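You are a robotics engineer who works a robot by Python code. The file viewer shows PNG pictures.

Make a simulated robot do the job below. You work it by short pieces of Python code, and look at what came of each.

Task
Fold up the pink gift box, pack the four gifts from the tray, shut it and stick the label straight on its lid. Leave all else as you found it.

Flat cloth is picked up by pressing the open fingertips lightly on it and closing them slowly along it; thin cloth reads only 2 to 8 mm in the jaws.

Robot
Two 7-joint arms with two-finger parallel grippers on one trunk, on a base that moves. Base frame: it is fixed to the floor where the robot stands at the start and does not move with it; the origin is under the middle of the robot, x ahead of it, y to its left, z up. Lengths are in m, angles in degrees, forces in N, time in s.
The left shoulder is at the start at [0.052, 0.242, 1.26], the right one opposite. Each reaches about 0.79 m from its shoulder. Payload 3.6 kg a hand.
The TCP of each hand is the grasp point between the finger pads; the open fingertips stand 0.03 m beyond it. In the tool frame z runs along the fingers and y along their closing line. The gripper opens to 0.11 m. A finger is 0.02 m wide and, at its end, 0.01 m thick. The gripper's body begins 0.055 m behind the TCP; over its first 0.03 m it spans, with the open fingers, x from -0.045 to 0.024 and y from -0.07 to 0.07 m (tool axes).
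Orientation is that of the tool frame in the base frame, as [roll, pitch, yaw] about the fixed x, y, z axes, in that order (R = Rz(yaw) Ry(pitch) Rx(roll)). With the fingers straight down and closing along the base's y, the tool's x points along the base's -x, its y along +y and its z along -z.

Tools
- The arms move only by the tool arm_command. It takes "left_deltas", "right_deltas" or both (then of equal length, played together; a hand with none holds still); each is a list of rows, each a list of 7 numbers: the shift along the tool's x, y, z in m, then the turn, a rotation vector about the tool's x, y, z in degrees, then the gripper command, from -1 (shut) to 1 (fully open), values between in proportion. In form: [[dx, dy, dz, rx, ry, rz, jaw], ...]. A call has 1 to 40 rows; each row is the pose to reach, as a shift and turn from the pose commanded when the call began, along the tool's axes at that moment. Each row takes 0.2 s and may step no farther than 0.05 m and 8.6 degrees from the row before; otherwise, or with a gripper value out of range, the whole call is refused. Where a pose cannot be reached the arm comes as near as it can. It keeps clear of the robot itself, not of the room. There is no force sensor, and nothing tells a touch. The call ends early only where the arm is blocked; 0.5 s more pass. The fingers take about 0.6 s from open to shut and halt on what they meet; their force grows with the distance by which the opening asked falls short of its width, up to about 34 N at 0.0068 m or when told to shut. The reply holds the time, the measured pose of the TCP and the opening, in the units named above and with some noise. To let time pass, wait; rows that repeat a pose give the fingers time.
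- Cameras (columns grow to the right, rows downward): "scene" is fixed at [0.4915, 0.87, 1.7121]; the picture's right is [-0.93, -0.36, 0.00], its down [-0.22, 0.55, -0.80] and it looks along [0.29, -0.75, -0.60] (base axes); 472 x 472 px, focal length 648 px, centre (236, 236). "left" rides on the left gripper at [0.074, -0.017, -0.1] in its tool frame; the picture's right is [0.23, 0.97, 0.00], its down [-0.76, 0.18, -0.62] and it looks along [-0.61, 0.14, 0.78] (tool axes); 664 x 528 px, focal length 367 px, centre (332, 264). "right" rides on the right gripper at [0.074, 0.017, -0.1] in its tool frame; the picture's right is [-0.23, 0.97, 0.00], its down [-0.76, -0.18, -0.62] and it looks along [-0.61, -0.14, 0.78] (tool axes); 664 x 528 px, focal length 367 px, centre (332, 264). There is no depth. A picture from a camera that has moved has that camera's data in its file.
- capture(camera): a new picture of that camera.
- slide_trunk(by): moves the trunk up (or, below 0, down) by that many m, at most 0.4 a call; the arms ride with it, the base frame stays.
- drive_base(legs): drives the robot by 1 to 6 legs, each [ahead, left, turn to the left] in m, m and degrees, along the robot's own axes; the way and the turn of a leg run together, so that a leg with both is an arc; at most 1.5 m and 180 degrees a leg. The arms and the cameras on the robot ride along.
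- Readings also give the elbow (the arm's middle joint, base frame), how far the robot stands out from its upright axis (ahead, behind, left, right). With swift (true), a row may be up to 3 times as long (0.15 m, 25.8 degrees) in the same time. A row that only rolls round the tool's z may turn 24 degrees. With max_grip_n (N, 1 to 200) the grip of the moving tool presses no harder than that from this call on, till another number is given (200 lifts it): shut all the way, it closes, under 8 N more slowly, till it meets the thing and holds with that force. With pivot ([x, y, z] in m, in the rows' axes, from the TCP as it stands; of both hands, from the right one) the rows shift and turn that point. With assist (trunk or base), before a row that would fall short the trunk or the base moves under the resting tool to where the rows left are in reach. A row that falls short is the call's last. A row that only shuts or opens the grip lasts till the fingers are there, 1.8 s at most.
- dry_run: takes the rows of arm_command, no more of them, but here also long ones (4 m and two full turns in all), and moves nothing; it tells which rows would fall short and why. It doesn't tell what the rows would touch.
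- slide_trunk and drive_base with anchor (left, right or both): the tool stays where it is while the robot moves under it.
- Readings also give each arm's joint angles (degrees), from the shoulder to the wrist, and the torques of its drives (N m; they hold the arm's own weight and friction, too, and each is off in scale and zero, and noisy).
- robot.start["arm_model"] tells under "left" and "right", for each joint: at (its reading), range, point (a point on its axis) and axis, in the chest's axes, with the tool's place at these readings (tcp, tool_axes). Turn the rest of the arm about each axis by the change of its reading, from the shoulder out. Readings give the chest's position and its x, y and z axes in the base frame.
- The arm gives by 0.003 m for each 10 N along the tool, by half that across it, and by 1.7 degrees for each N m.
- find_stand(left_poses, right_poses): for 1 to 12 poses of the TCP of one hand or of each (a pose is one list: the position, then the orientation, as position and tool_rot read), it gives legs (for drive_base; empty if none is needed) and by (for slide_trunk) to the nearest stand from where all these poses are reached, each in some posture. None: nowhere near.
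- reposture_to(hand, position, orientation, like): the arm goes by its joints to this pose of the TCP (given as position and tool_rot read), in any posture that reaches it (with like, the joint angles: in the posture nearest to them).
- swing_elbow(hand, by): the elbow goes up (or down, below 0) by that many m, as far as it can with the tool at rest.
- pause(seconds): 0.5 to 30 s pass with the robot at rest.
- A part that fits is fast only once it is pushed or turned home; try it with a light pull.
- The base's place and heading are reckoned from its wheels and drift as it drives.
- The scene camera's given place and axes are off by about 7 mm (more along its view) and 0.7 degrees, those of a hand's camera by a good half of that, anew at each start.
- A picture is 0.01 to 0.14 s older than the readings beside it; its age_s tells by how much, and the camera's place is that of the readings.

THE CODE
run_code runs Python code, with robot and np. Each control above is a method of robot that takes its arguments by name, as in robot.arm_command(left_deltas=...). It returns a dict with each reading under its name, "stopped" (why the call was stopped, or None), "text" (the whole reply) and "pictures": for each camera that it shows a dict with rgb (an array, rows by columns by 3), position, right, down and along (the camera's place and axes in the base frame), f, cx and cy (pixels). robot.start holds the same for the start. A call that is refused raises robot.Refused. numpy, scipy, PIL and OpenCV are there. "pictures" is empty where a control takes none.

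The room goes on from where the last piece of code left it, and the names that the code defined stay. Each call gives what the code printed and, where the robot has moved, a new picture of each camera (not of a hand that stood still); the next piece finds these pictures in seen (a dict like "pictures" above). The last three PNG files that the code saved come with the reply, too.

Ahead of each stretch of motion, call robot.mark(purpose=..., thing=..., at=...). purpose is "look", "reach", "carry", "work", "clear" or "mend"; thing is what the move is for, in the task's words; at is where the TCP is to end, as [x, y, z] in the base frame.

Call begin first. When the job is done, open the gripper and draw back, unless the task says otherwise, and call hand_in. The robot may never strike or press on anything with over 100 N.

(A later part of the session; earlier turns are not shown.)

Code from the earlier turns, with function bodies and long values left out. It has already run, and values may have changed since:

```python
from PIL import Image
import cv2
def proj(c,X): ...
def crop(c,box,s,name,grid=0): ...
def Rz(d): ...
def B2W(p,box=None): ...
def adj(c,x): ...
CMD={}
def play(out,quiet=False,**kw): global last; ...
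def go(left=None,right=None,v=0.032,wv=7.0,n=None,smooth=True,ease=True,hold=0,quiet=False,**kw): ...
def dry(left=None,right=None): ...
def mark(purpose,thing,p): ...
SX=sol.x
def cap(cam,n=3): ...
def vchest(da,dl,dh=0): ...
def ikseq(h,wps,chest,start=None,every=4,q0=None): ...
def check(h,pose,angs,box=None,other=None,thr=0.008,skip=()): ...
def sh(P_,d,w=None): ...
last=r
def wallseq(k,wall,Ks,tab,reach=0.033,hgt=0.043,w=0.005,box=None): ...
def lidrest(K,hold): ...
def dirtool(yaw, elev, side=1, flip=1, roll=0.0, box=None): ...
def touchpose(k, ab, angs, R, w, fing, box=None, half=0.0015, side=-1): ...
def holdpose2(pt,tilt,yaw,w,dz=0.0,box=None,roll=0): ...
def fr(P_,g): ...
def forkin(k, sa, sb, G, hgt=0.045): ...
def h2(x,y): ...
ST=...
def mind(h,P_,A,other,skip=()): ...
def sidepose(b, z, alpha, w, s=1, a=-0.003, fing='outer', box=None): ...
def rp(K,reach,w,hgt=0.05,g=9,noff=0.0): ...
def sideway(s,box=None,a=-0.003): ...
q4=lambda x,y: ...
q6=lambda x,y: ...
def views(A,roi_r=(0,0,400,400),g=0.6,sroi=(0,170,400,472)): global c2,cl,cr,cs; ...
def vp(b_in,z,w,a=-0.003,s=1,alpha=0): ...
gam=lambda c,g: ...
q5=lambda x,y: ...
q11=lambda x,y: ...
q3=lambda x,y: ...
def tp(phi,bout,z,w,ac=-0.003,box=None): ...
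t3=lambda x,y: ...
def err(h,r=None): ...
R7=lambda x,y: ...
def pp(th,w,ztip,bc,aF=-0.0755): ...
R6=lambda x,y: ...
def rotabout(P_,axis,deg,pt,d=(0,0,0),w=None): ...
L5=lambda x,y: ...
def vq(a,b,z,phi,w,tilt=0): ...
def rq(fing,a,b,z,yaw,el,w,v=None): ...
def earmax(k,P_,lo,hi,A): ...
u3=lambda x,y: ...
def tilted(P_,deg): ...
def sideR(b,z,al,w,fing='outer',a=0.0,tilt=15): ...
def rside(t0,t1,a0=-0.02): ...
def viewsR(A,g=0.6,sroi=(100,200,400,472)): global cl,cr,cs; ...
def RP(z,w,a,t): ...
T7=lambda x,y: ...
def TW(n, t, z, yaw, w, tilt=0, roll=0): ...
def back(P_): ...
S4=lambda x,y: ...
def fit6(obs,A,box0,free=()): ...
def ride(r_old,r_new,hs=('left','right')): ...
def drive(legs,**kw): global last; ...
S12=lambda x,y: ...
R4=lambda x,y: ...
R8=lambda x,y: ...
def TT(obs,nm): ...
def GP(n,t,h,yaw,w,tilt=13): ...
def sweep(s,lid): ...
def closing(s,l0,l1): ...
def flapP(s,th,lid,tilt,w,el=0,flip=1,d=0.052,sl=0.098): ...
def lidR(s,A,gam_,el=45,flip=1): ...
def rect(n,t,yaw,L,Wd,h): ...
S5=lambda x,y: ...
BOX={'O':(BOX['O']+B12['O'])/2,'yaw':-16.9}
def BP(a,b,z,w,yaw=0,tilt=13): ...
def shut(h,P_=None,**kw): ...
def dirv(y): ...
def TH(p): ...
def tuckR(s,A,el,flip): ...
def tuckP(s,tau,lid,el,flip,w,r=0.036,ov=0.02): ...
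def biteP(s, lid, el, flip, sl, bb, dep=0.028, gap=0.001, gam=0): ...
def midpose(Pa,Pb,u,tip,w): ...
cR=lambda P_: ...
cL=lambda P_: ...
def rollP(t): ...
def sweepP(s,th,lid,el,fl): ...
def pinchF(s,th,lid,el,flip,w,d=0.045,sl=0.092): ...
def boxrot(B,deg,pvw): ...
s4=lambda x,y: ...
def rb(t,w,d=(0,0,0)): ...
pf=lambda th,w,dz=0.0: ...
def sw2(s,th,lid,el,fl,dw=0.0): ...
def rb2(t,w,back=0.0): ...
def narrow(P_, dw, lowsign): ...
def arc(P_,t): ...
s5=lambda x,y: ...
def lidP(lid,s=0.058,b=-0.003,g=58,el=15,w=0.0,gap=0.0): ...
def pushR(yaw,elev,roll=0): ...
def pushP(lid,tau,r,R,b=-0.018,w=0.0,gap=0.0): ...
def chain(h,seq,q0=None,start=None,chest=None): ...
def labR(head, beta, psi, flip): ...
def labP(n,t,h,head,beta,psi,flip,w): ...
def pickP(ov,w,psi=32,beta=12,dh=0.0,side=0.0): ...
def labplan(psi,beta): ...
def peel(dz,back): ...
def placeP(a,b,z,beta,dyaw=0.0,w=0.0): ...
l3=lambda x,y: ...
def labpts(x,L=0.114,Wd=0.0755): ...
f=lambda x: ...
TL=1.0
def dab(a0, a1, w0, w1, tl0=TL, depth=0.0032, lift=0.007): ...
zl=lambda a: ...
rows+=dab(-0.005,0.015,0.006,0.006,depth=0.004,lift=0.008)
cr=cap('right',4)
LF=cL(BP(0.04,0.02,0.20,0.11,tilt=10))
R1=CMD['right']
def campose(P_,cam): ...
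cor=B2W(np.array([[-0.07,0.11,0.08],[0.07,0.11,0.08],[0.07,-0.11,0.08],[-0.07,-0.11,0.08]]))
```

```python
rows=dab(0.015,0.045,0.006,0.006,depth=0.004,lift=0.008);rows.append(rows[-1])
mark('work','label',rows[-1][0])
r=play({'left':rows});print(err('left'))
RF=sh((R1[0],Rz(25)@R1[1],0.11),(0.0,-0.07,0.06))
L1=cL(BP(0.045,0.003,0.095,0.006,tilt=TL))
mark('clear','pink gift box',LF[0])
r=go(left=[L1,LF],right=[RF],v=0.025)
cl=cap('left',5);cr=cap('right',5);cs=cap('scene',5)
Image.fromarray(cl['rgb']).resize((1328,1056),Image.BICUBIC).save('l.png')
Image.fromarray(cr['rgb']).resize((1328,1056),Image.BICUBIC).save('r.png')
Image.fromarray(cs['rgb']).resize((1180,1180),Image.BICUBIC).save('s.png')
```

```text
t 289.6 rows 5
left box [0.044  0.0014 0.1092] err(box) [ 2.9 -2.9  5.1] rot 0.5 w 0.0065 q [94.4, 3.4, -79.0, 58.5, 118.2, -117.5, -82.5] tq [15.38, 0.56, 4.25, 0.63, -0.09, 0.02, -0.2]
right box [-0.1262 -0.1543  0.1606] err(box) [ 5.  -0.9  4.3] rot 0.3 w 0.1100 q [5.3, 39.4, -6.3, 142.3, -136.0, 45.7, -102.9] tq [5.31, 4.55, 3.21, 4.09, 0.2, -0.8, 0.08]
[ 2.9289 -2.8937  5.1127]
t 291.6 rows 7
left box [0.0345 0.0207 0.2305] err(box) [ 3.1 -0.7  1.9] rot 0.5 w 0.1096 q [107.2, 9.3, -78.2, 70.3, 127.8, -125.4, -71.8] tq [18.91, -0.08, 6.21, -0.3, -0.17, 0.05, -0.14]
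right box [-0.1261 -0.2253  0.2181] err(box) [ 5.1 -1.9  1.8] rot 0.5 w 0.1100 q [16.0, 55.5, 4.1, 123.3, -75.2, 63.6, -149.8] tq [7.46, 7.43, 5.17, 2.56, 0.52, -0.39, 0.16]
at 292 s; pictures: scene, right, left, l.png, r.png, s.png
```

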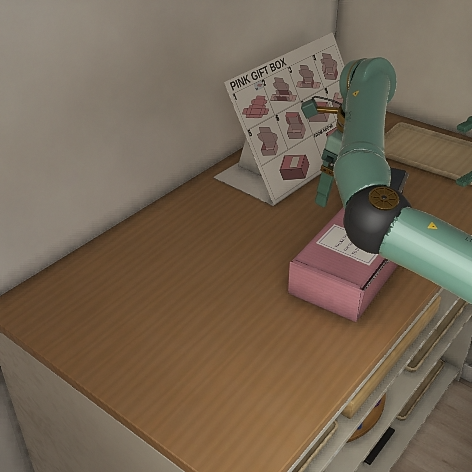

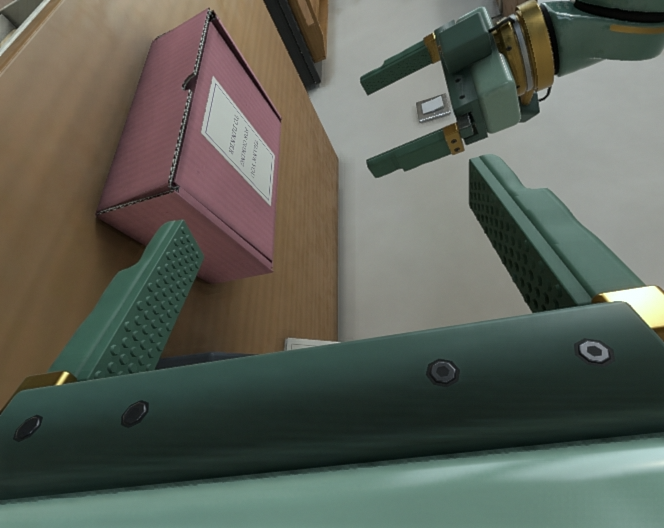

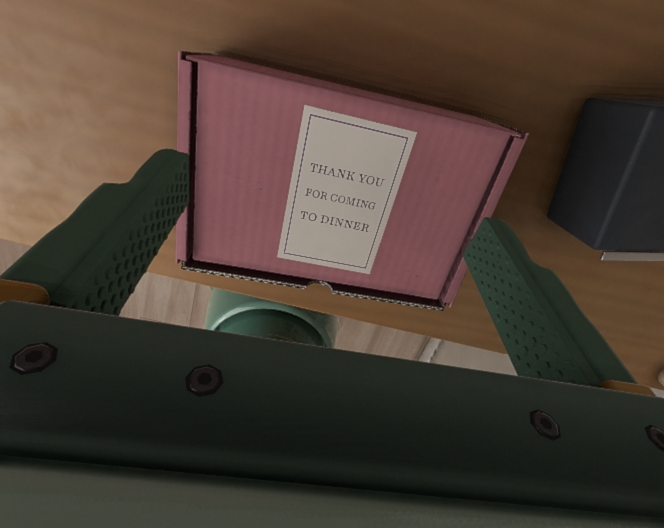

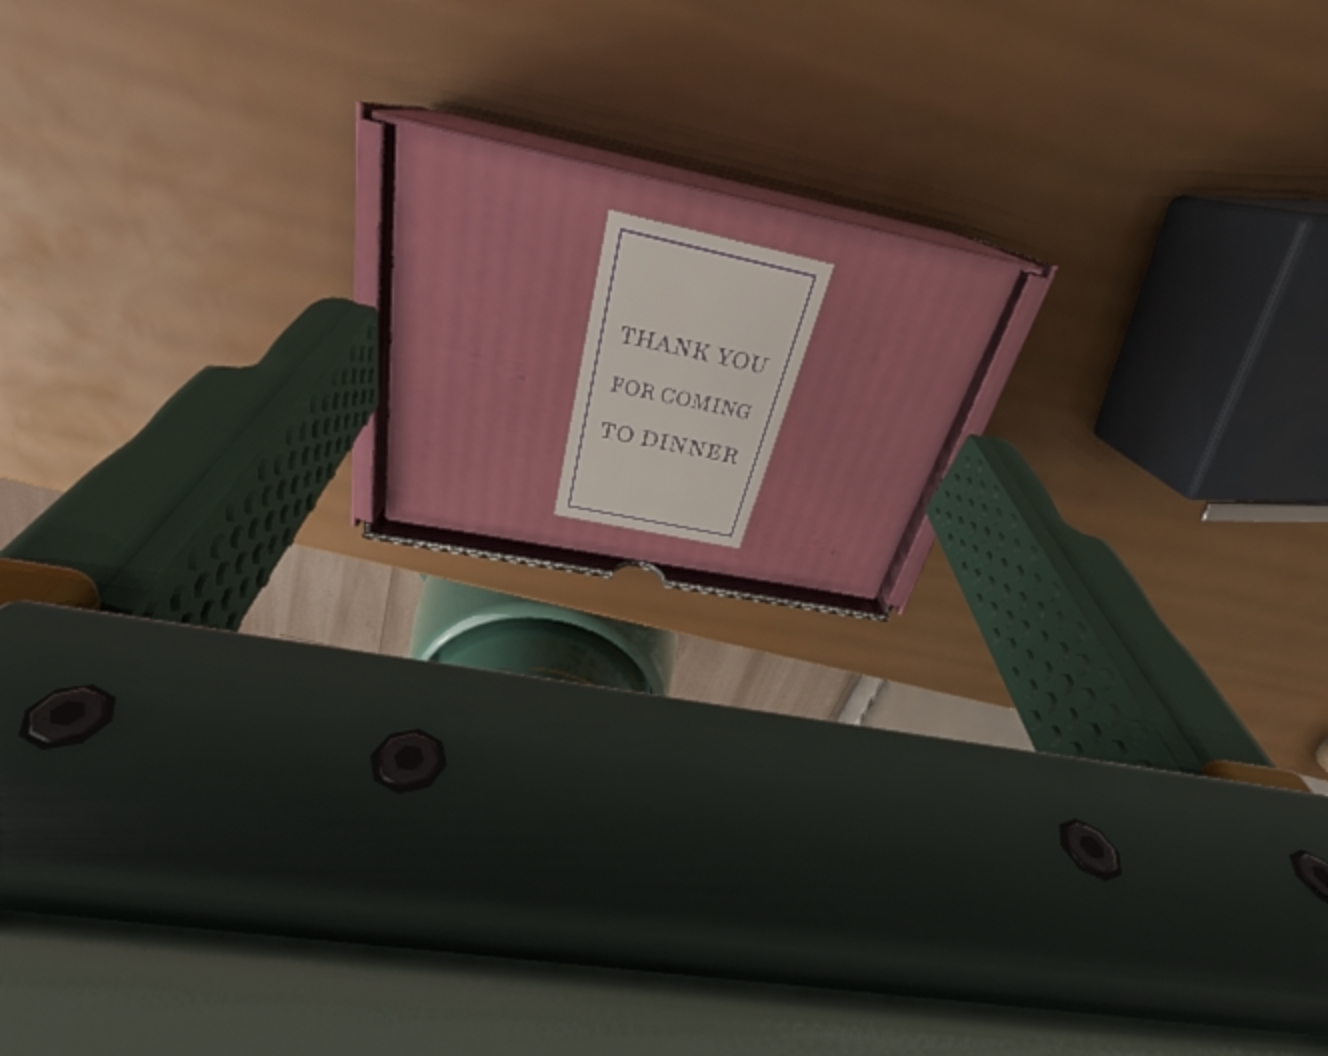

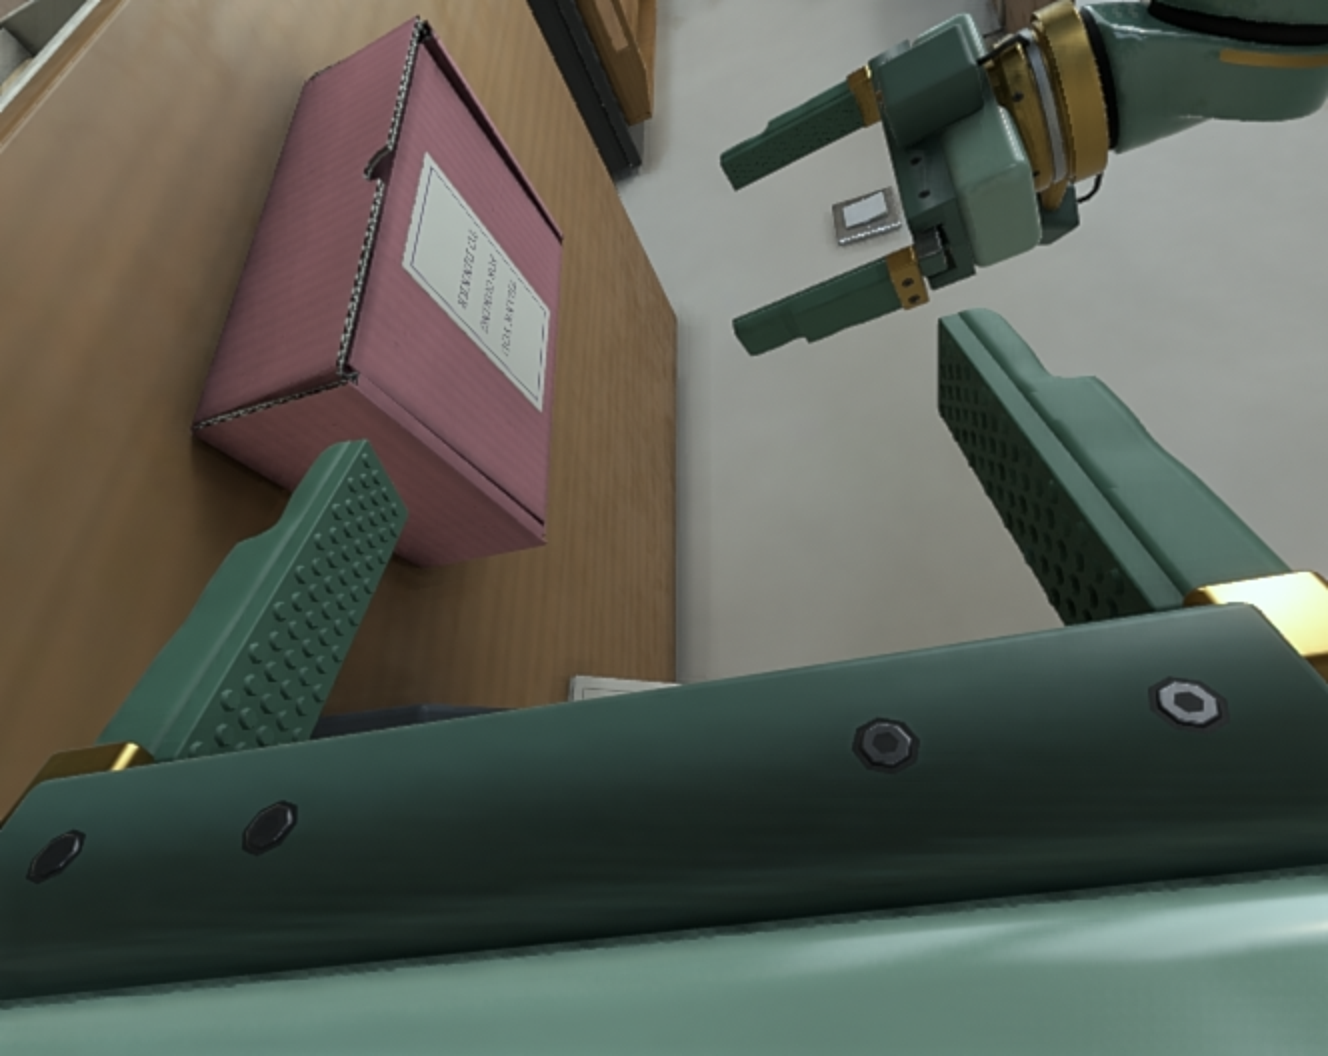

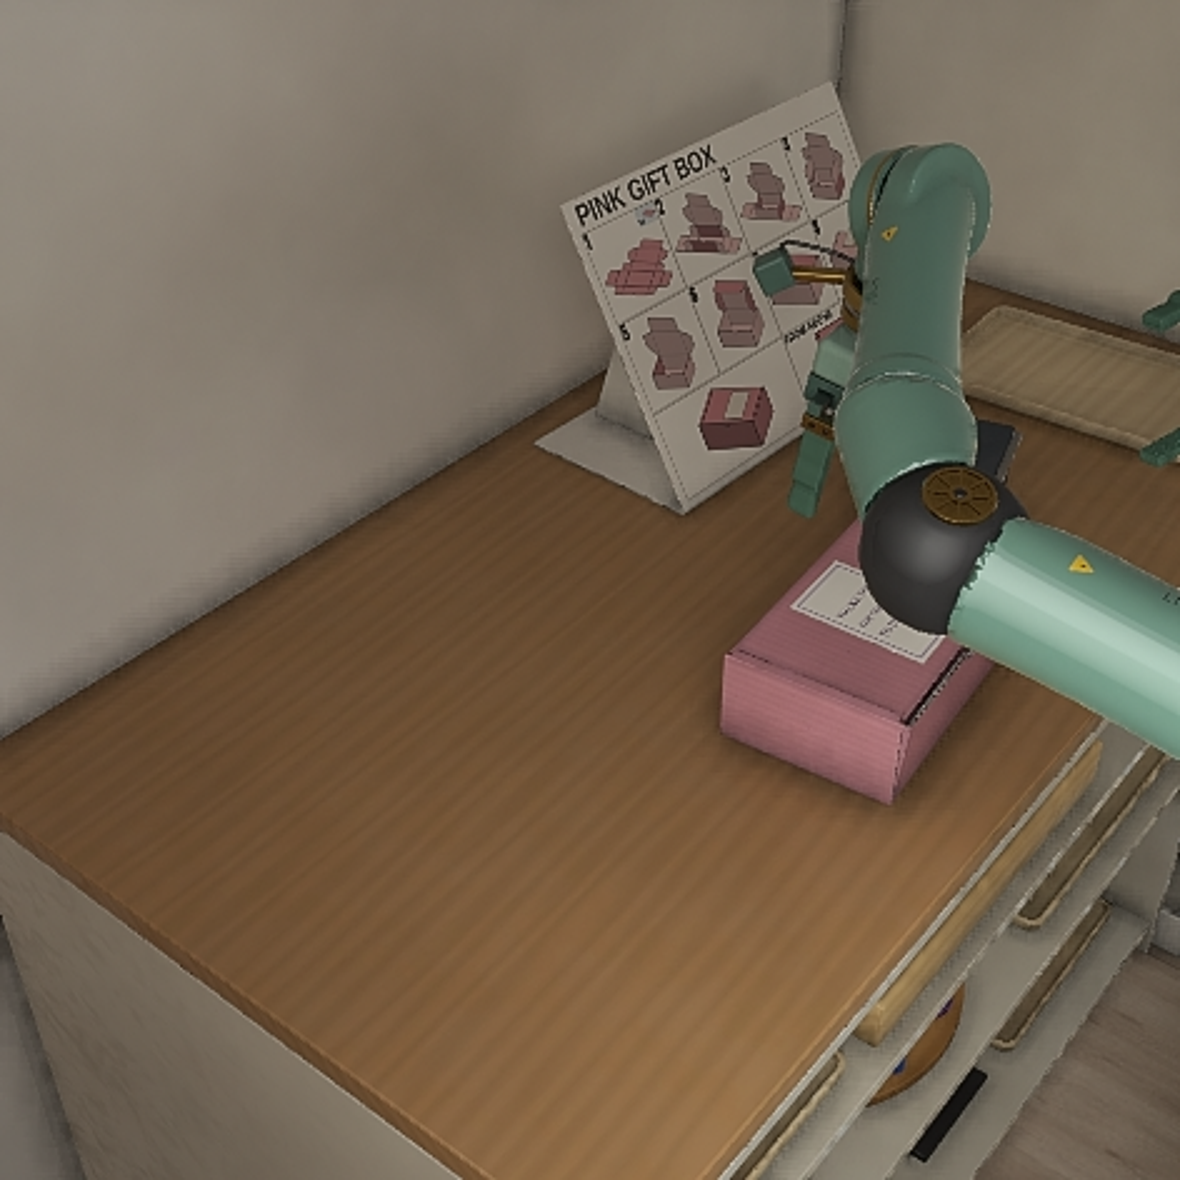

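```python
# rectified top view from the left camera
S=5000;A=np.arange(0.095,-0.095,-1/S);Bv=np.arange(0.135,-0.135,-1/S)
aa,bb=np.meshgrid(A,Bv,indexing='ij');zz=0.0770+0.04*aa
P=B2W(np.c_[aa.ravel(),bb.ravel(),zz.ravel()]);uv=proj(cl,P).reshape(*aa.shape,2).astype(np.float32)-0.5
top=cv2.remap(cl['rgb'],uv[...,0],uv[...,1],cv2.INTER_CUBIC)
Image.fromarray(top).save('top.png')
g=top.astype(float);m=((g[...,1]/(g[...,0]+1)>0.8)&(g[...,0]>85)&(abs(aa)<0.068)&(abs(bb)<0.06)).astype(np.uint8)
m=cv2.morphologyEx(m,cv2.MORPH_CLOSE,np.ones((25,25),np.uint8))
c_=max(cv2.findContours(m,cv2.RETR_EXTERNAL,cv2.CHAIN_APPROX_NONE)[0],key=cv2.contourArea)
(cx_,cy_),(w_,h_),an=cv2.minAreaRect(c_);print('label centre a,b',0.095-cy_/S,0.135-cx_/S,'size',w_/S,h_/S,'angle',an)
# lid's side edges (bright-to-dark step)
R_=g[...,0]
for nm,lo,hi,sg in(('left',0.09,0.115,1),('right',-0.11,-0.085,-1)):
    pts=[]
    for a in np.r_[np.arange(0.06,0.025,-0.004),np.arange(-0.045,-0.06,-0.003)]:
        i=int((0.095-a)*S);j0=int((0.135-hi)*S);j1=int((0.135-lo)*S)
        d=np.gradient(cv2.GaussianBlur(R_[i-5:i+5].mean(0)[None],(0,0),2)[0])[j0:j1]*sg
        pts.append((a,0.135-(j0+np.argmax(d))/S))
    pts=np.array(pts);k=np.polyfit(pts[:,0],pts[:,1],1);print(nm,'edge b',k[1].round(4),'deg',np.degrees(k[0]).round(2))
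s0=robot.start['pictures']['scene']['rgb']
Image.fromarray(np.hstack([s0,cs['rgb']])).resize((1888,944),Image.BICUBIC).save('cmp.png')
crop(cr,(80,0,300,300),4,'r.png')
```

```text
label centre a,b 0.0025000000000000022 0.0019000000000000128 size 0.115 0.0766 angle 90.0
left edge b 0.1053 deg 0.79
right edge b -0.0993 deg 1.32
at 292 s; pictures: top.png, cmp.png, r.png
```

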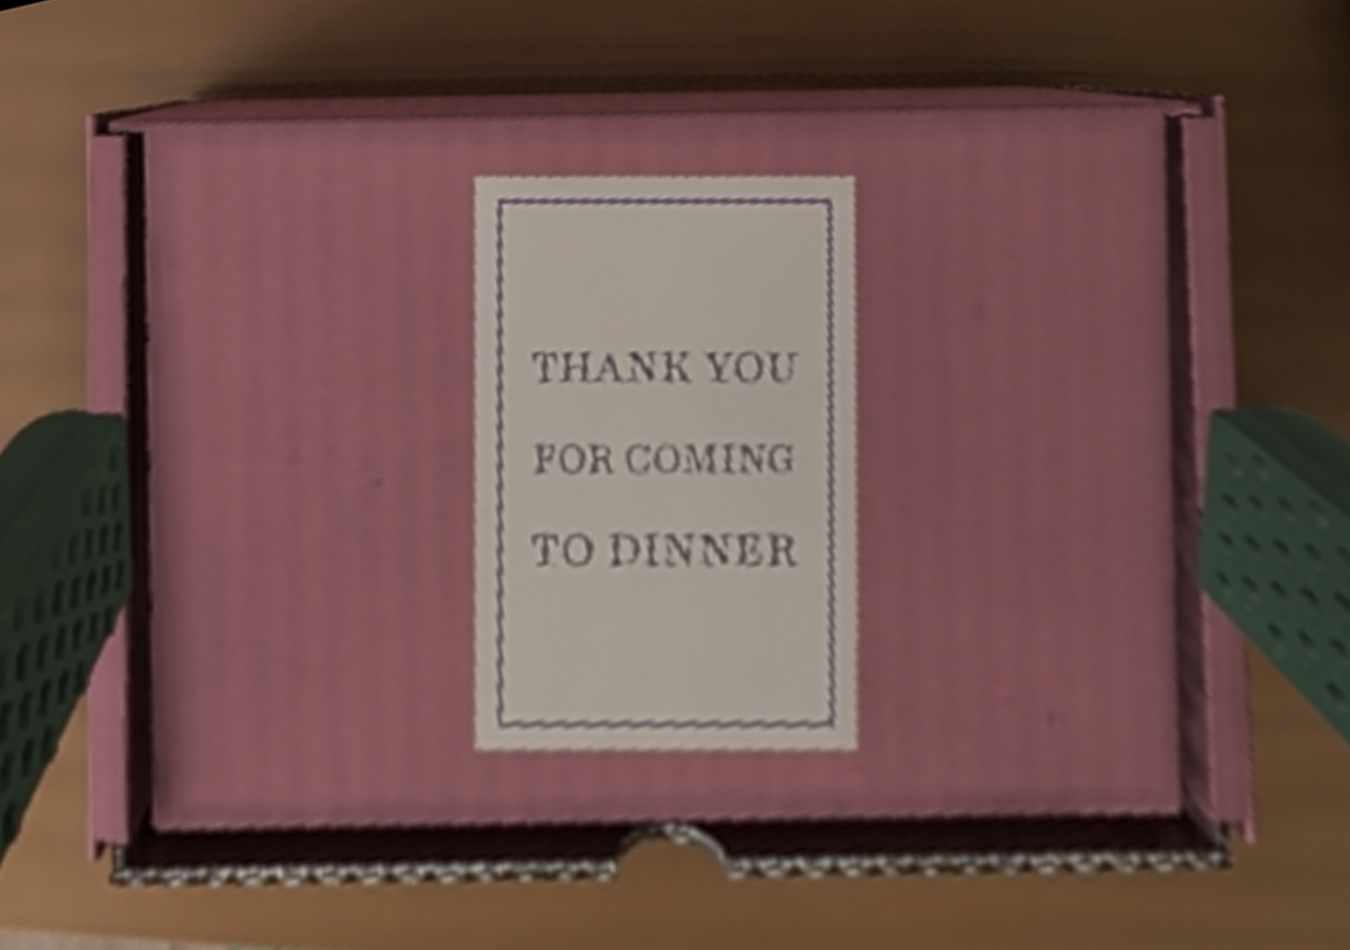

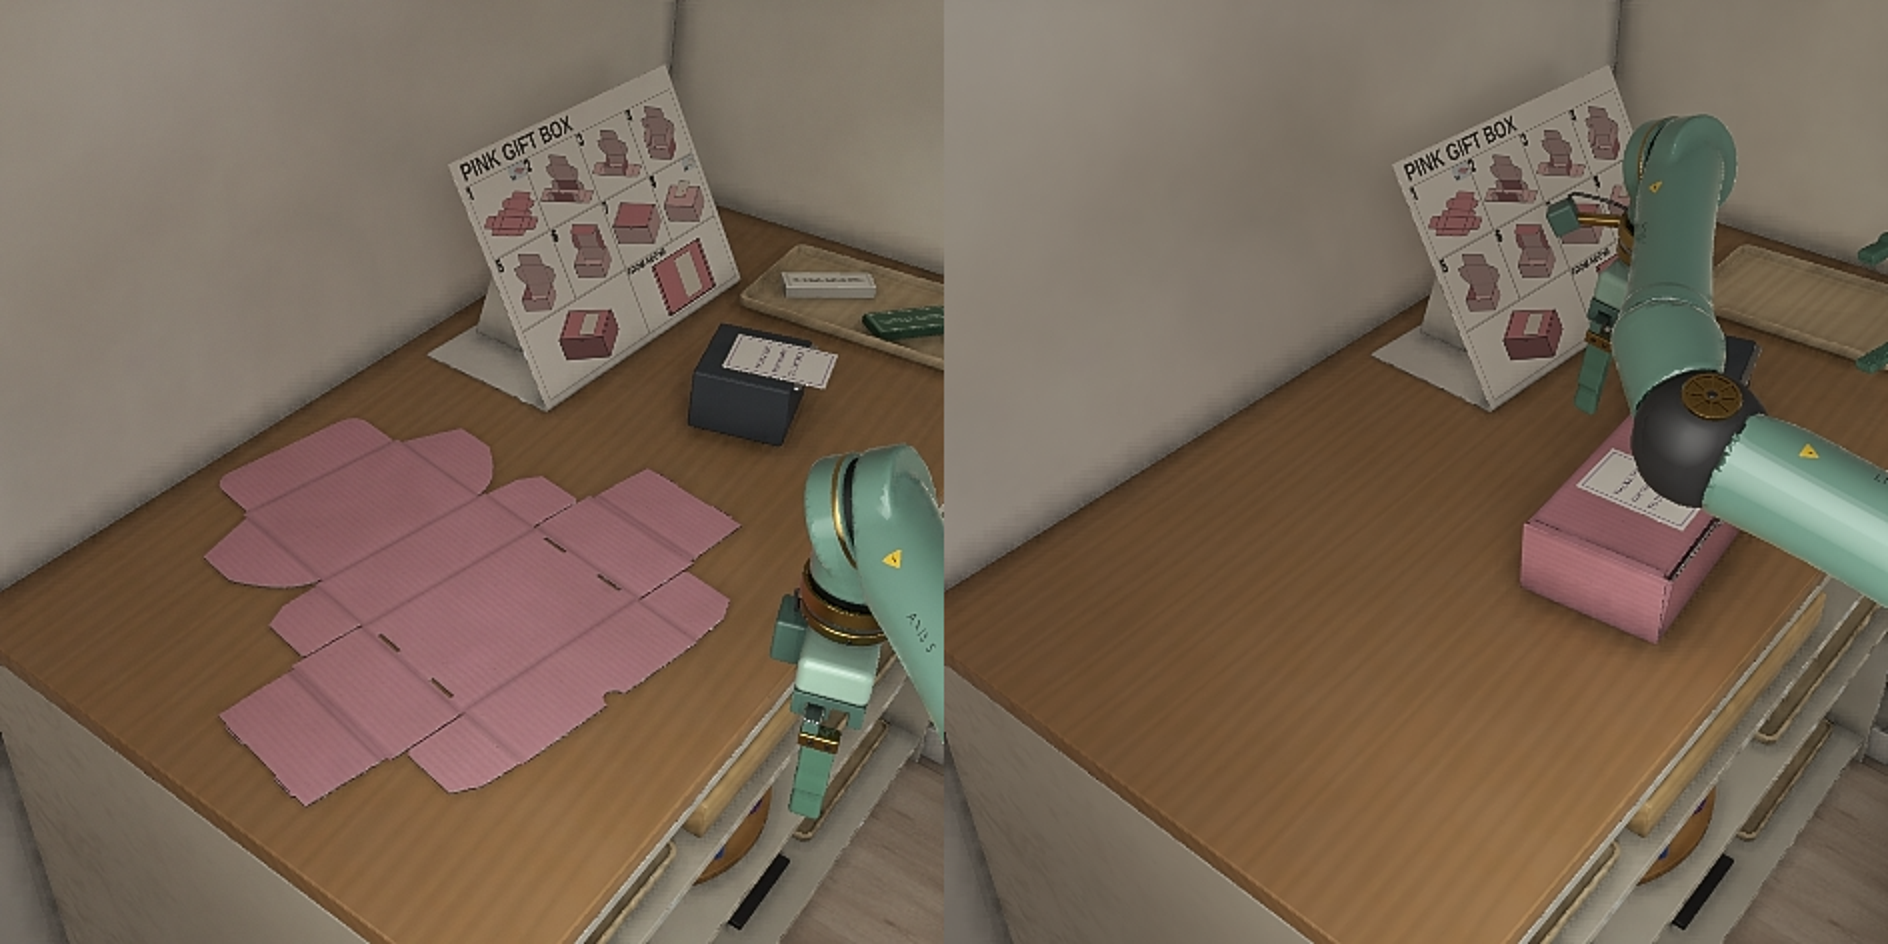

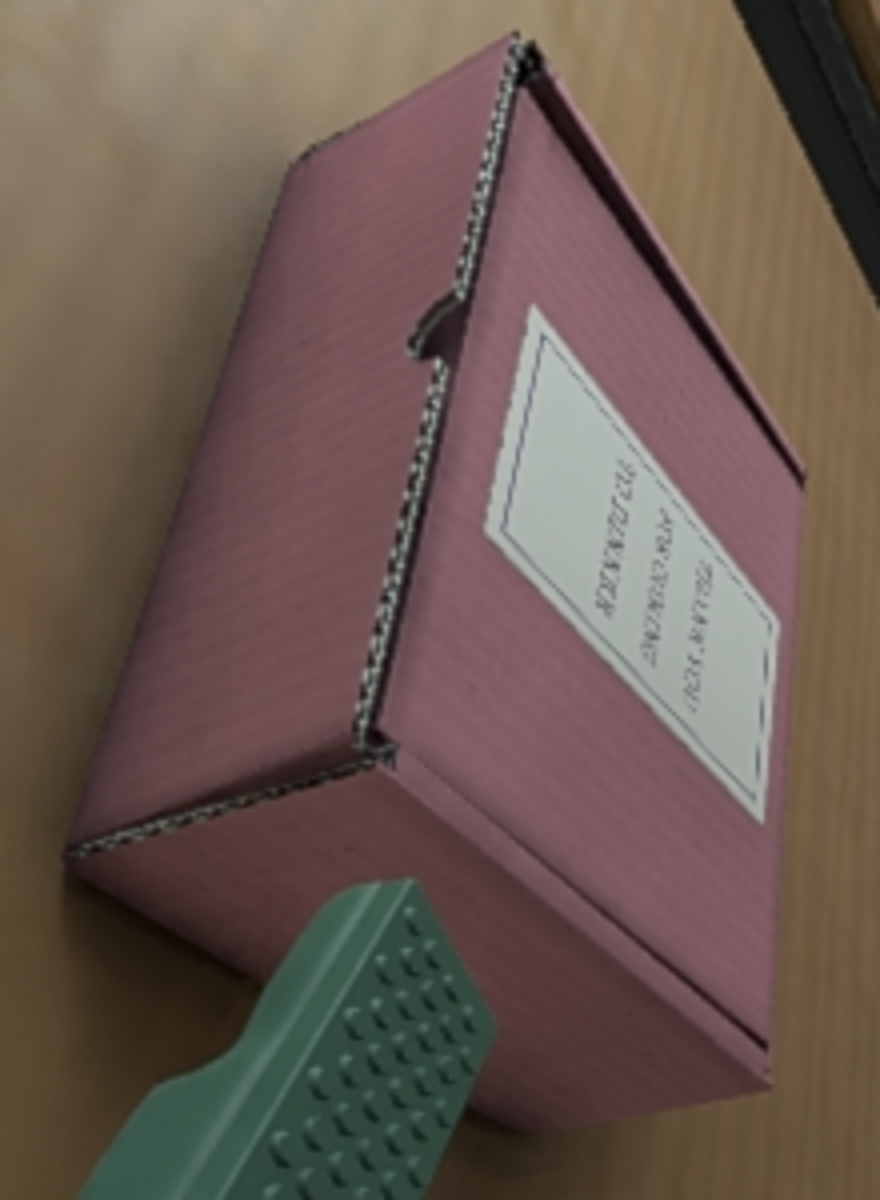

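```python
c0=adj(robot.start['pictures']['scene'],SX)
d=c0['along']+c0['right']*(250-c0['cx'])/c0['f']+c0['down']*(316-c0['cy'])/c0['f']
p=c0['position']+d*(BOX['O'][2]-c0['position'][2])/d[2]
print('blank bottom centre at start',TH(p),'box now',TH(BOX['O']),'moved',np.linalg.norm(p-BOX['O']).round(2))
c2=cap('left',3);print('change in left picture',np.abs(cv2.GaussianBlur(c2['rgb'],(0,0),1.5).astype(float)-cv2.GaussianBlur(cl['rgb'],(0,0),1.5))[40:320,170:540].max())
print(last['left_opening'],last['right_opening'])
```

```text
blank bottom centre at start [0.7392 0.2667 0.001 ] box now [0.656 0.045 0.001] moved 0.24
change in left picture 3.0
0.1096 0.11
at 292 s; pictures: none, as the robot has not moved
```

Request:
hand_in()

```text
Handed in.
```

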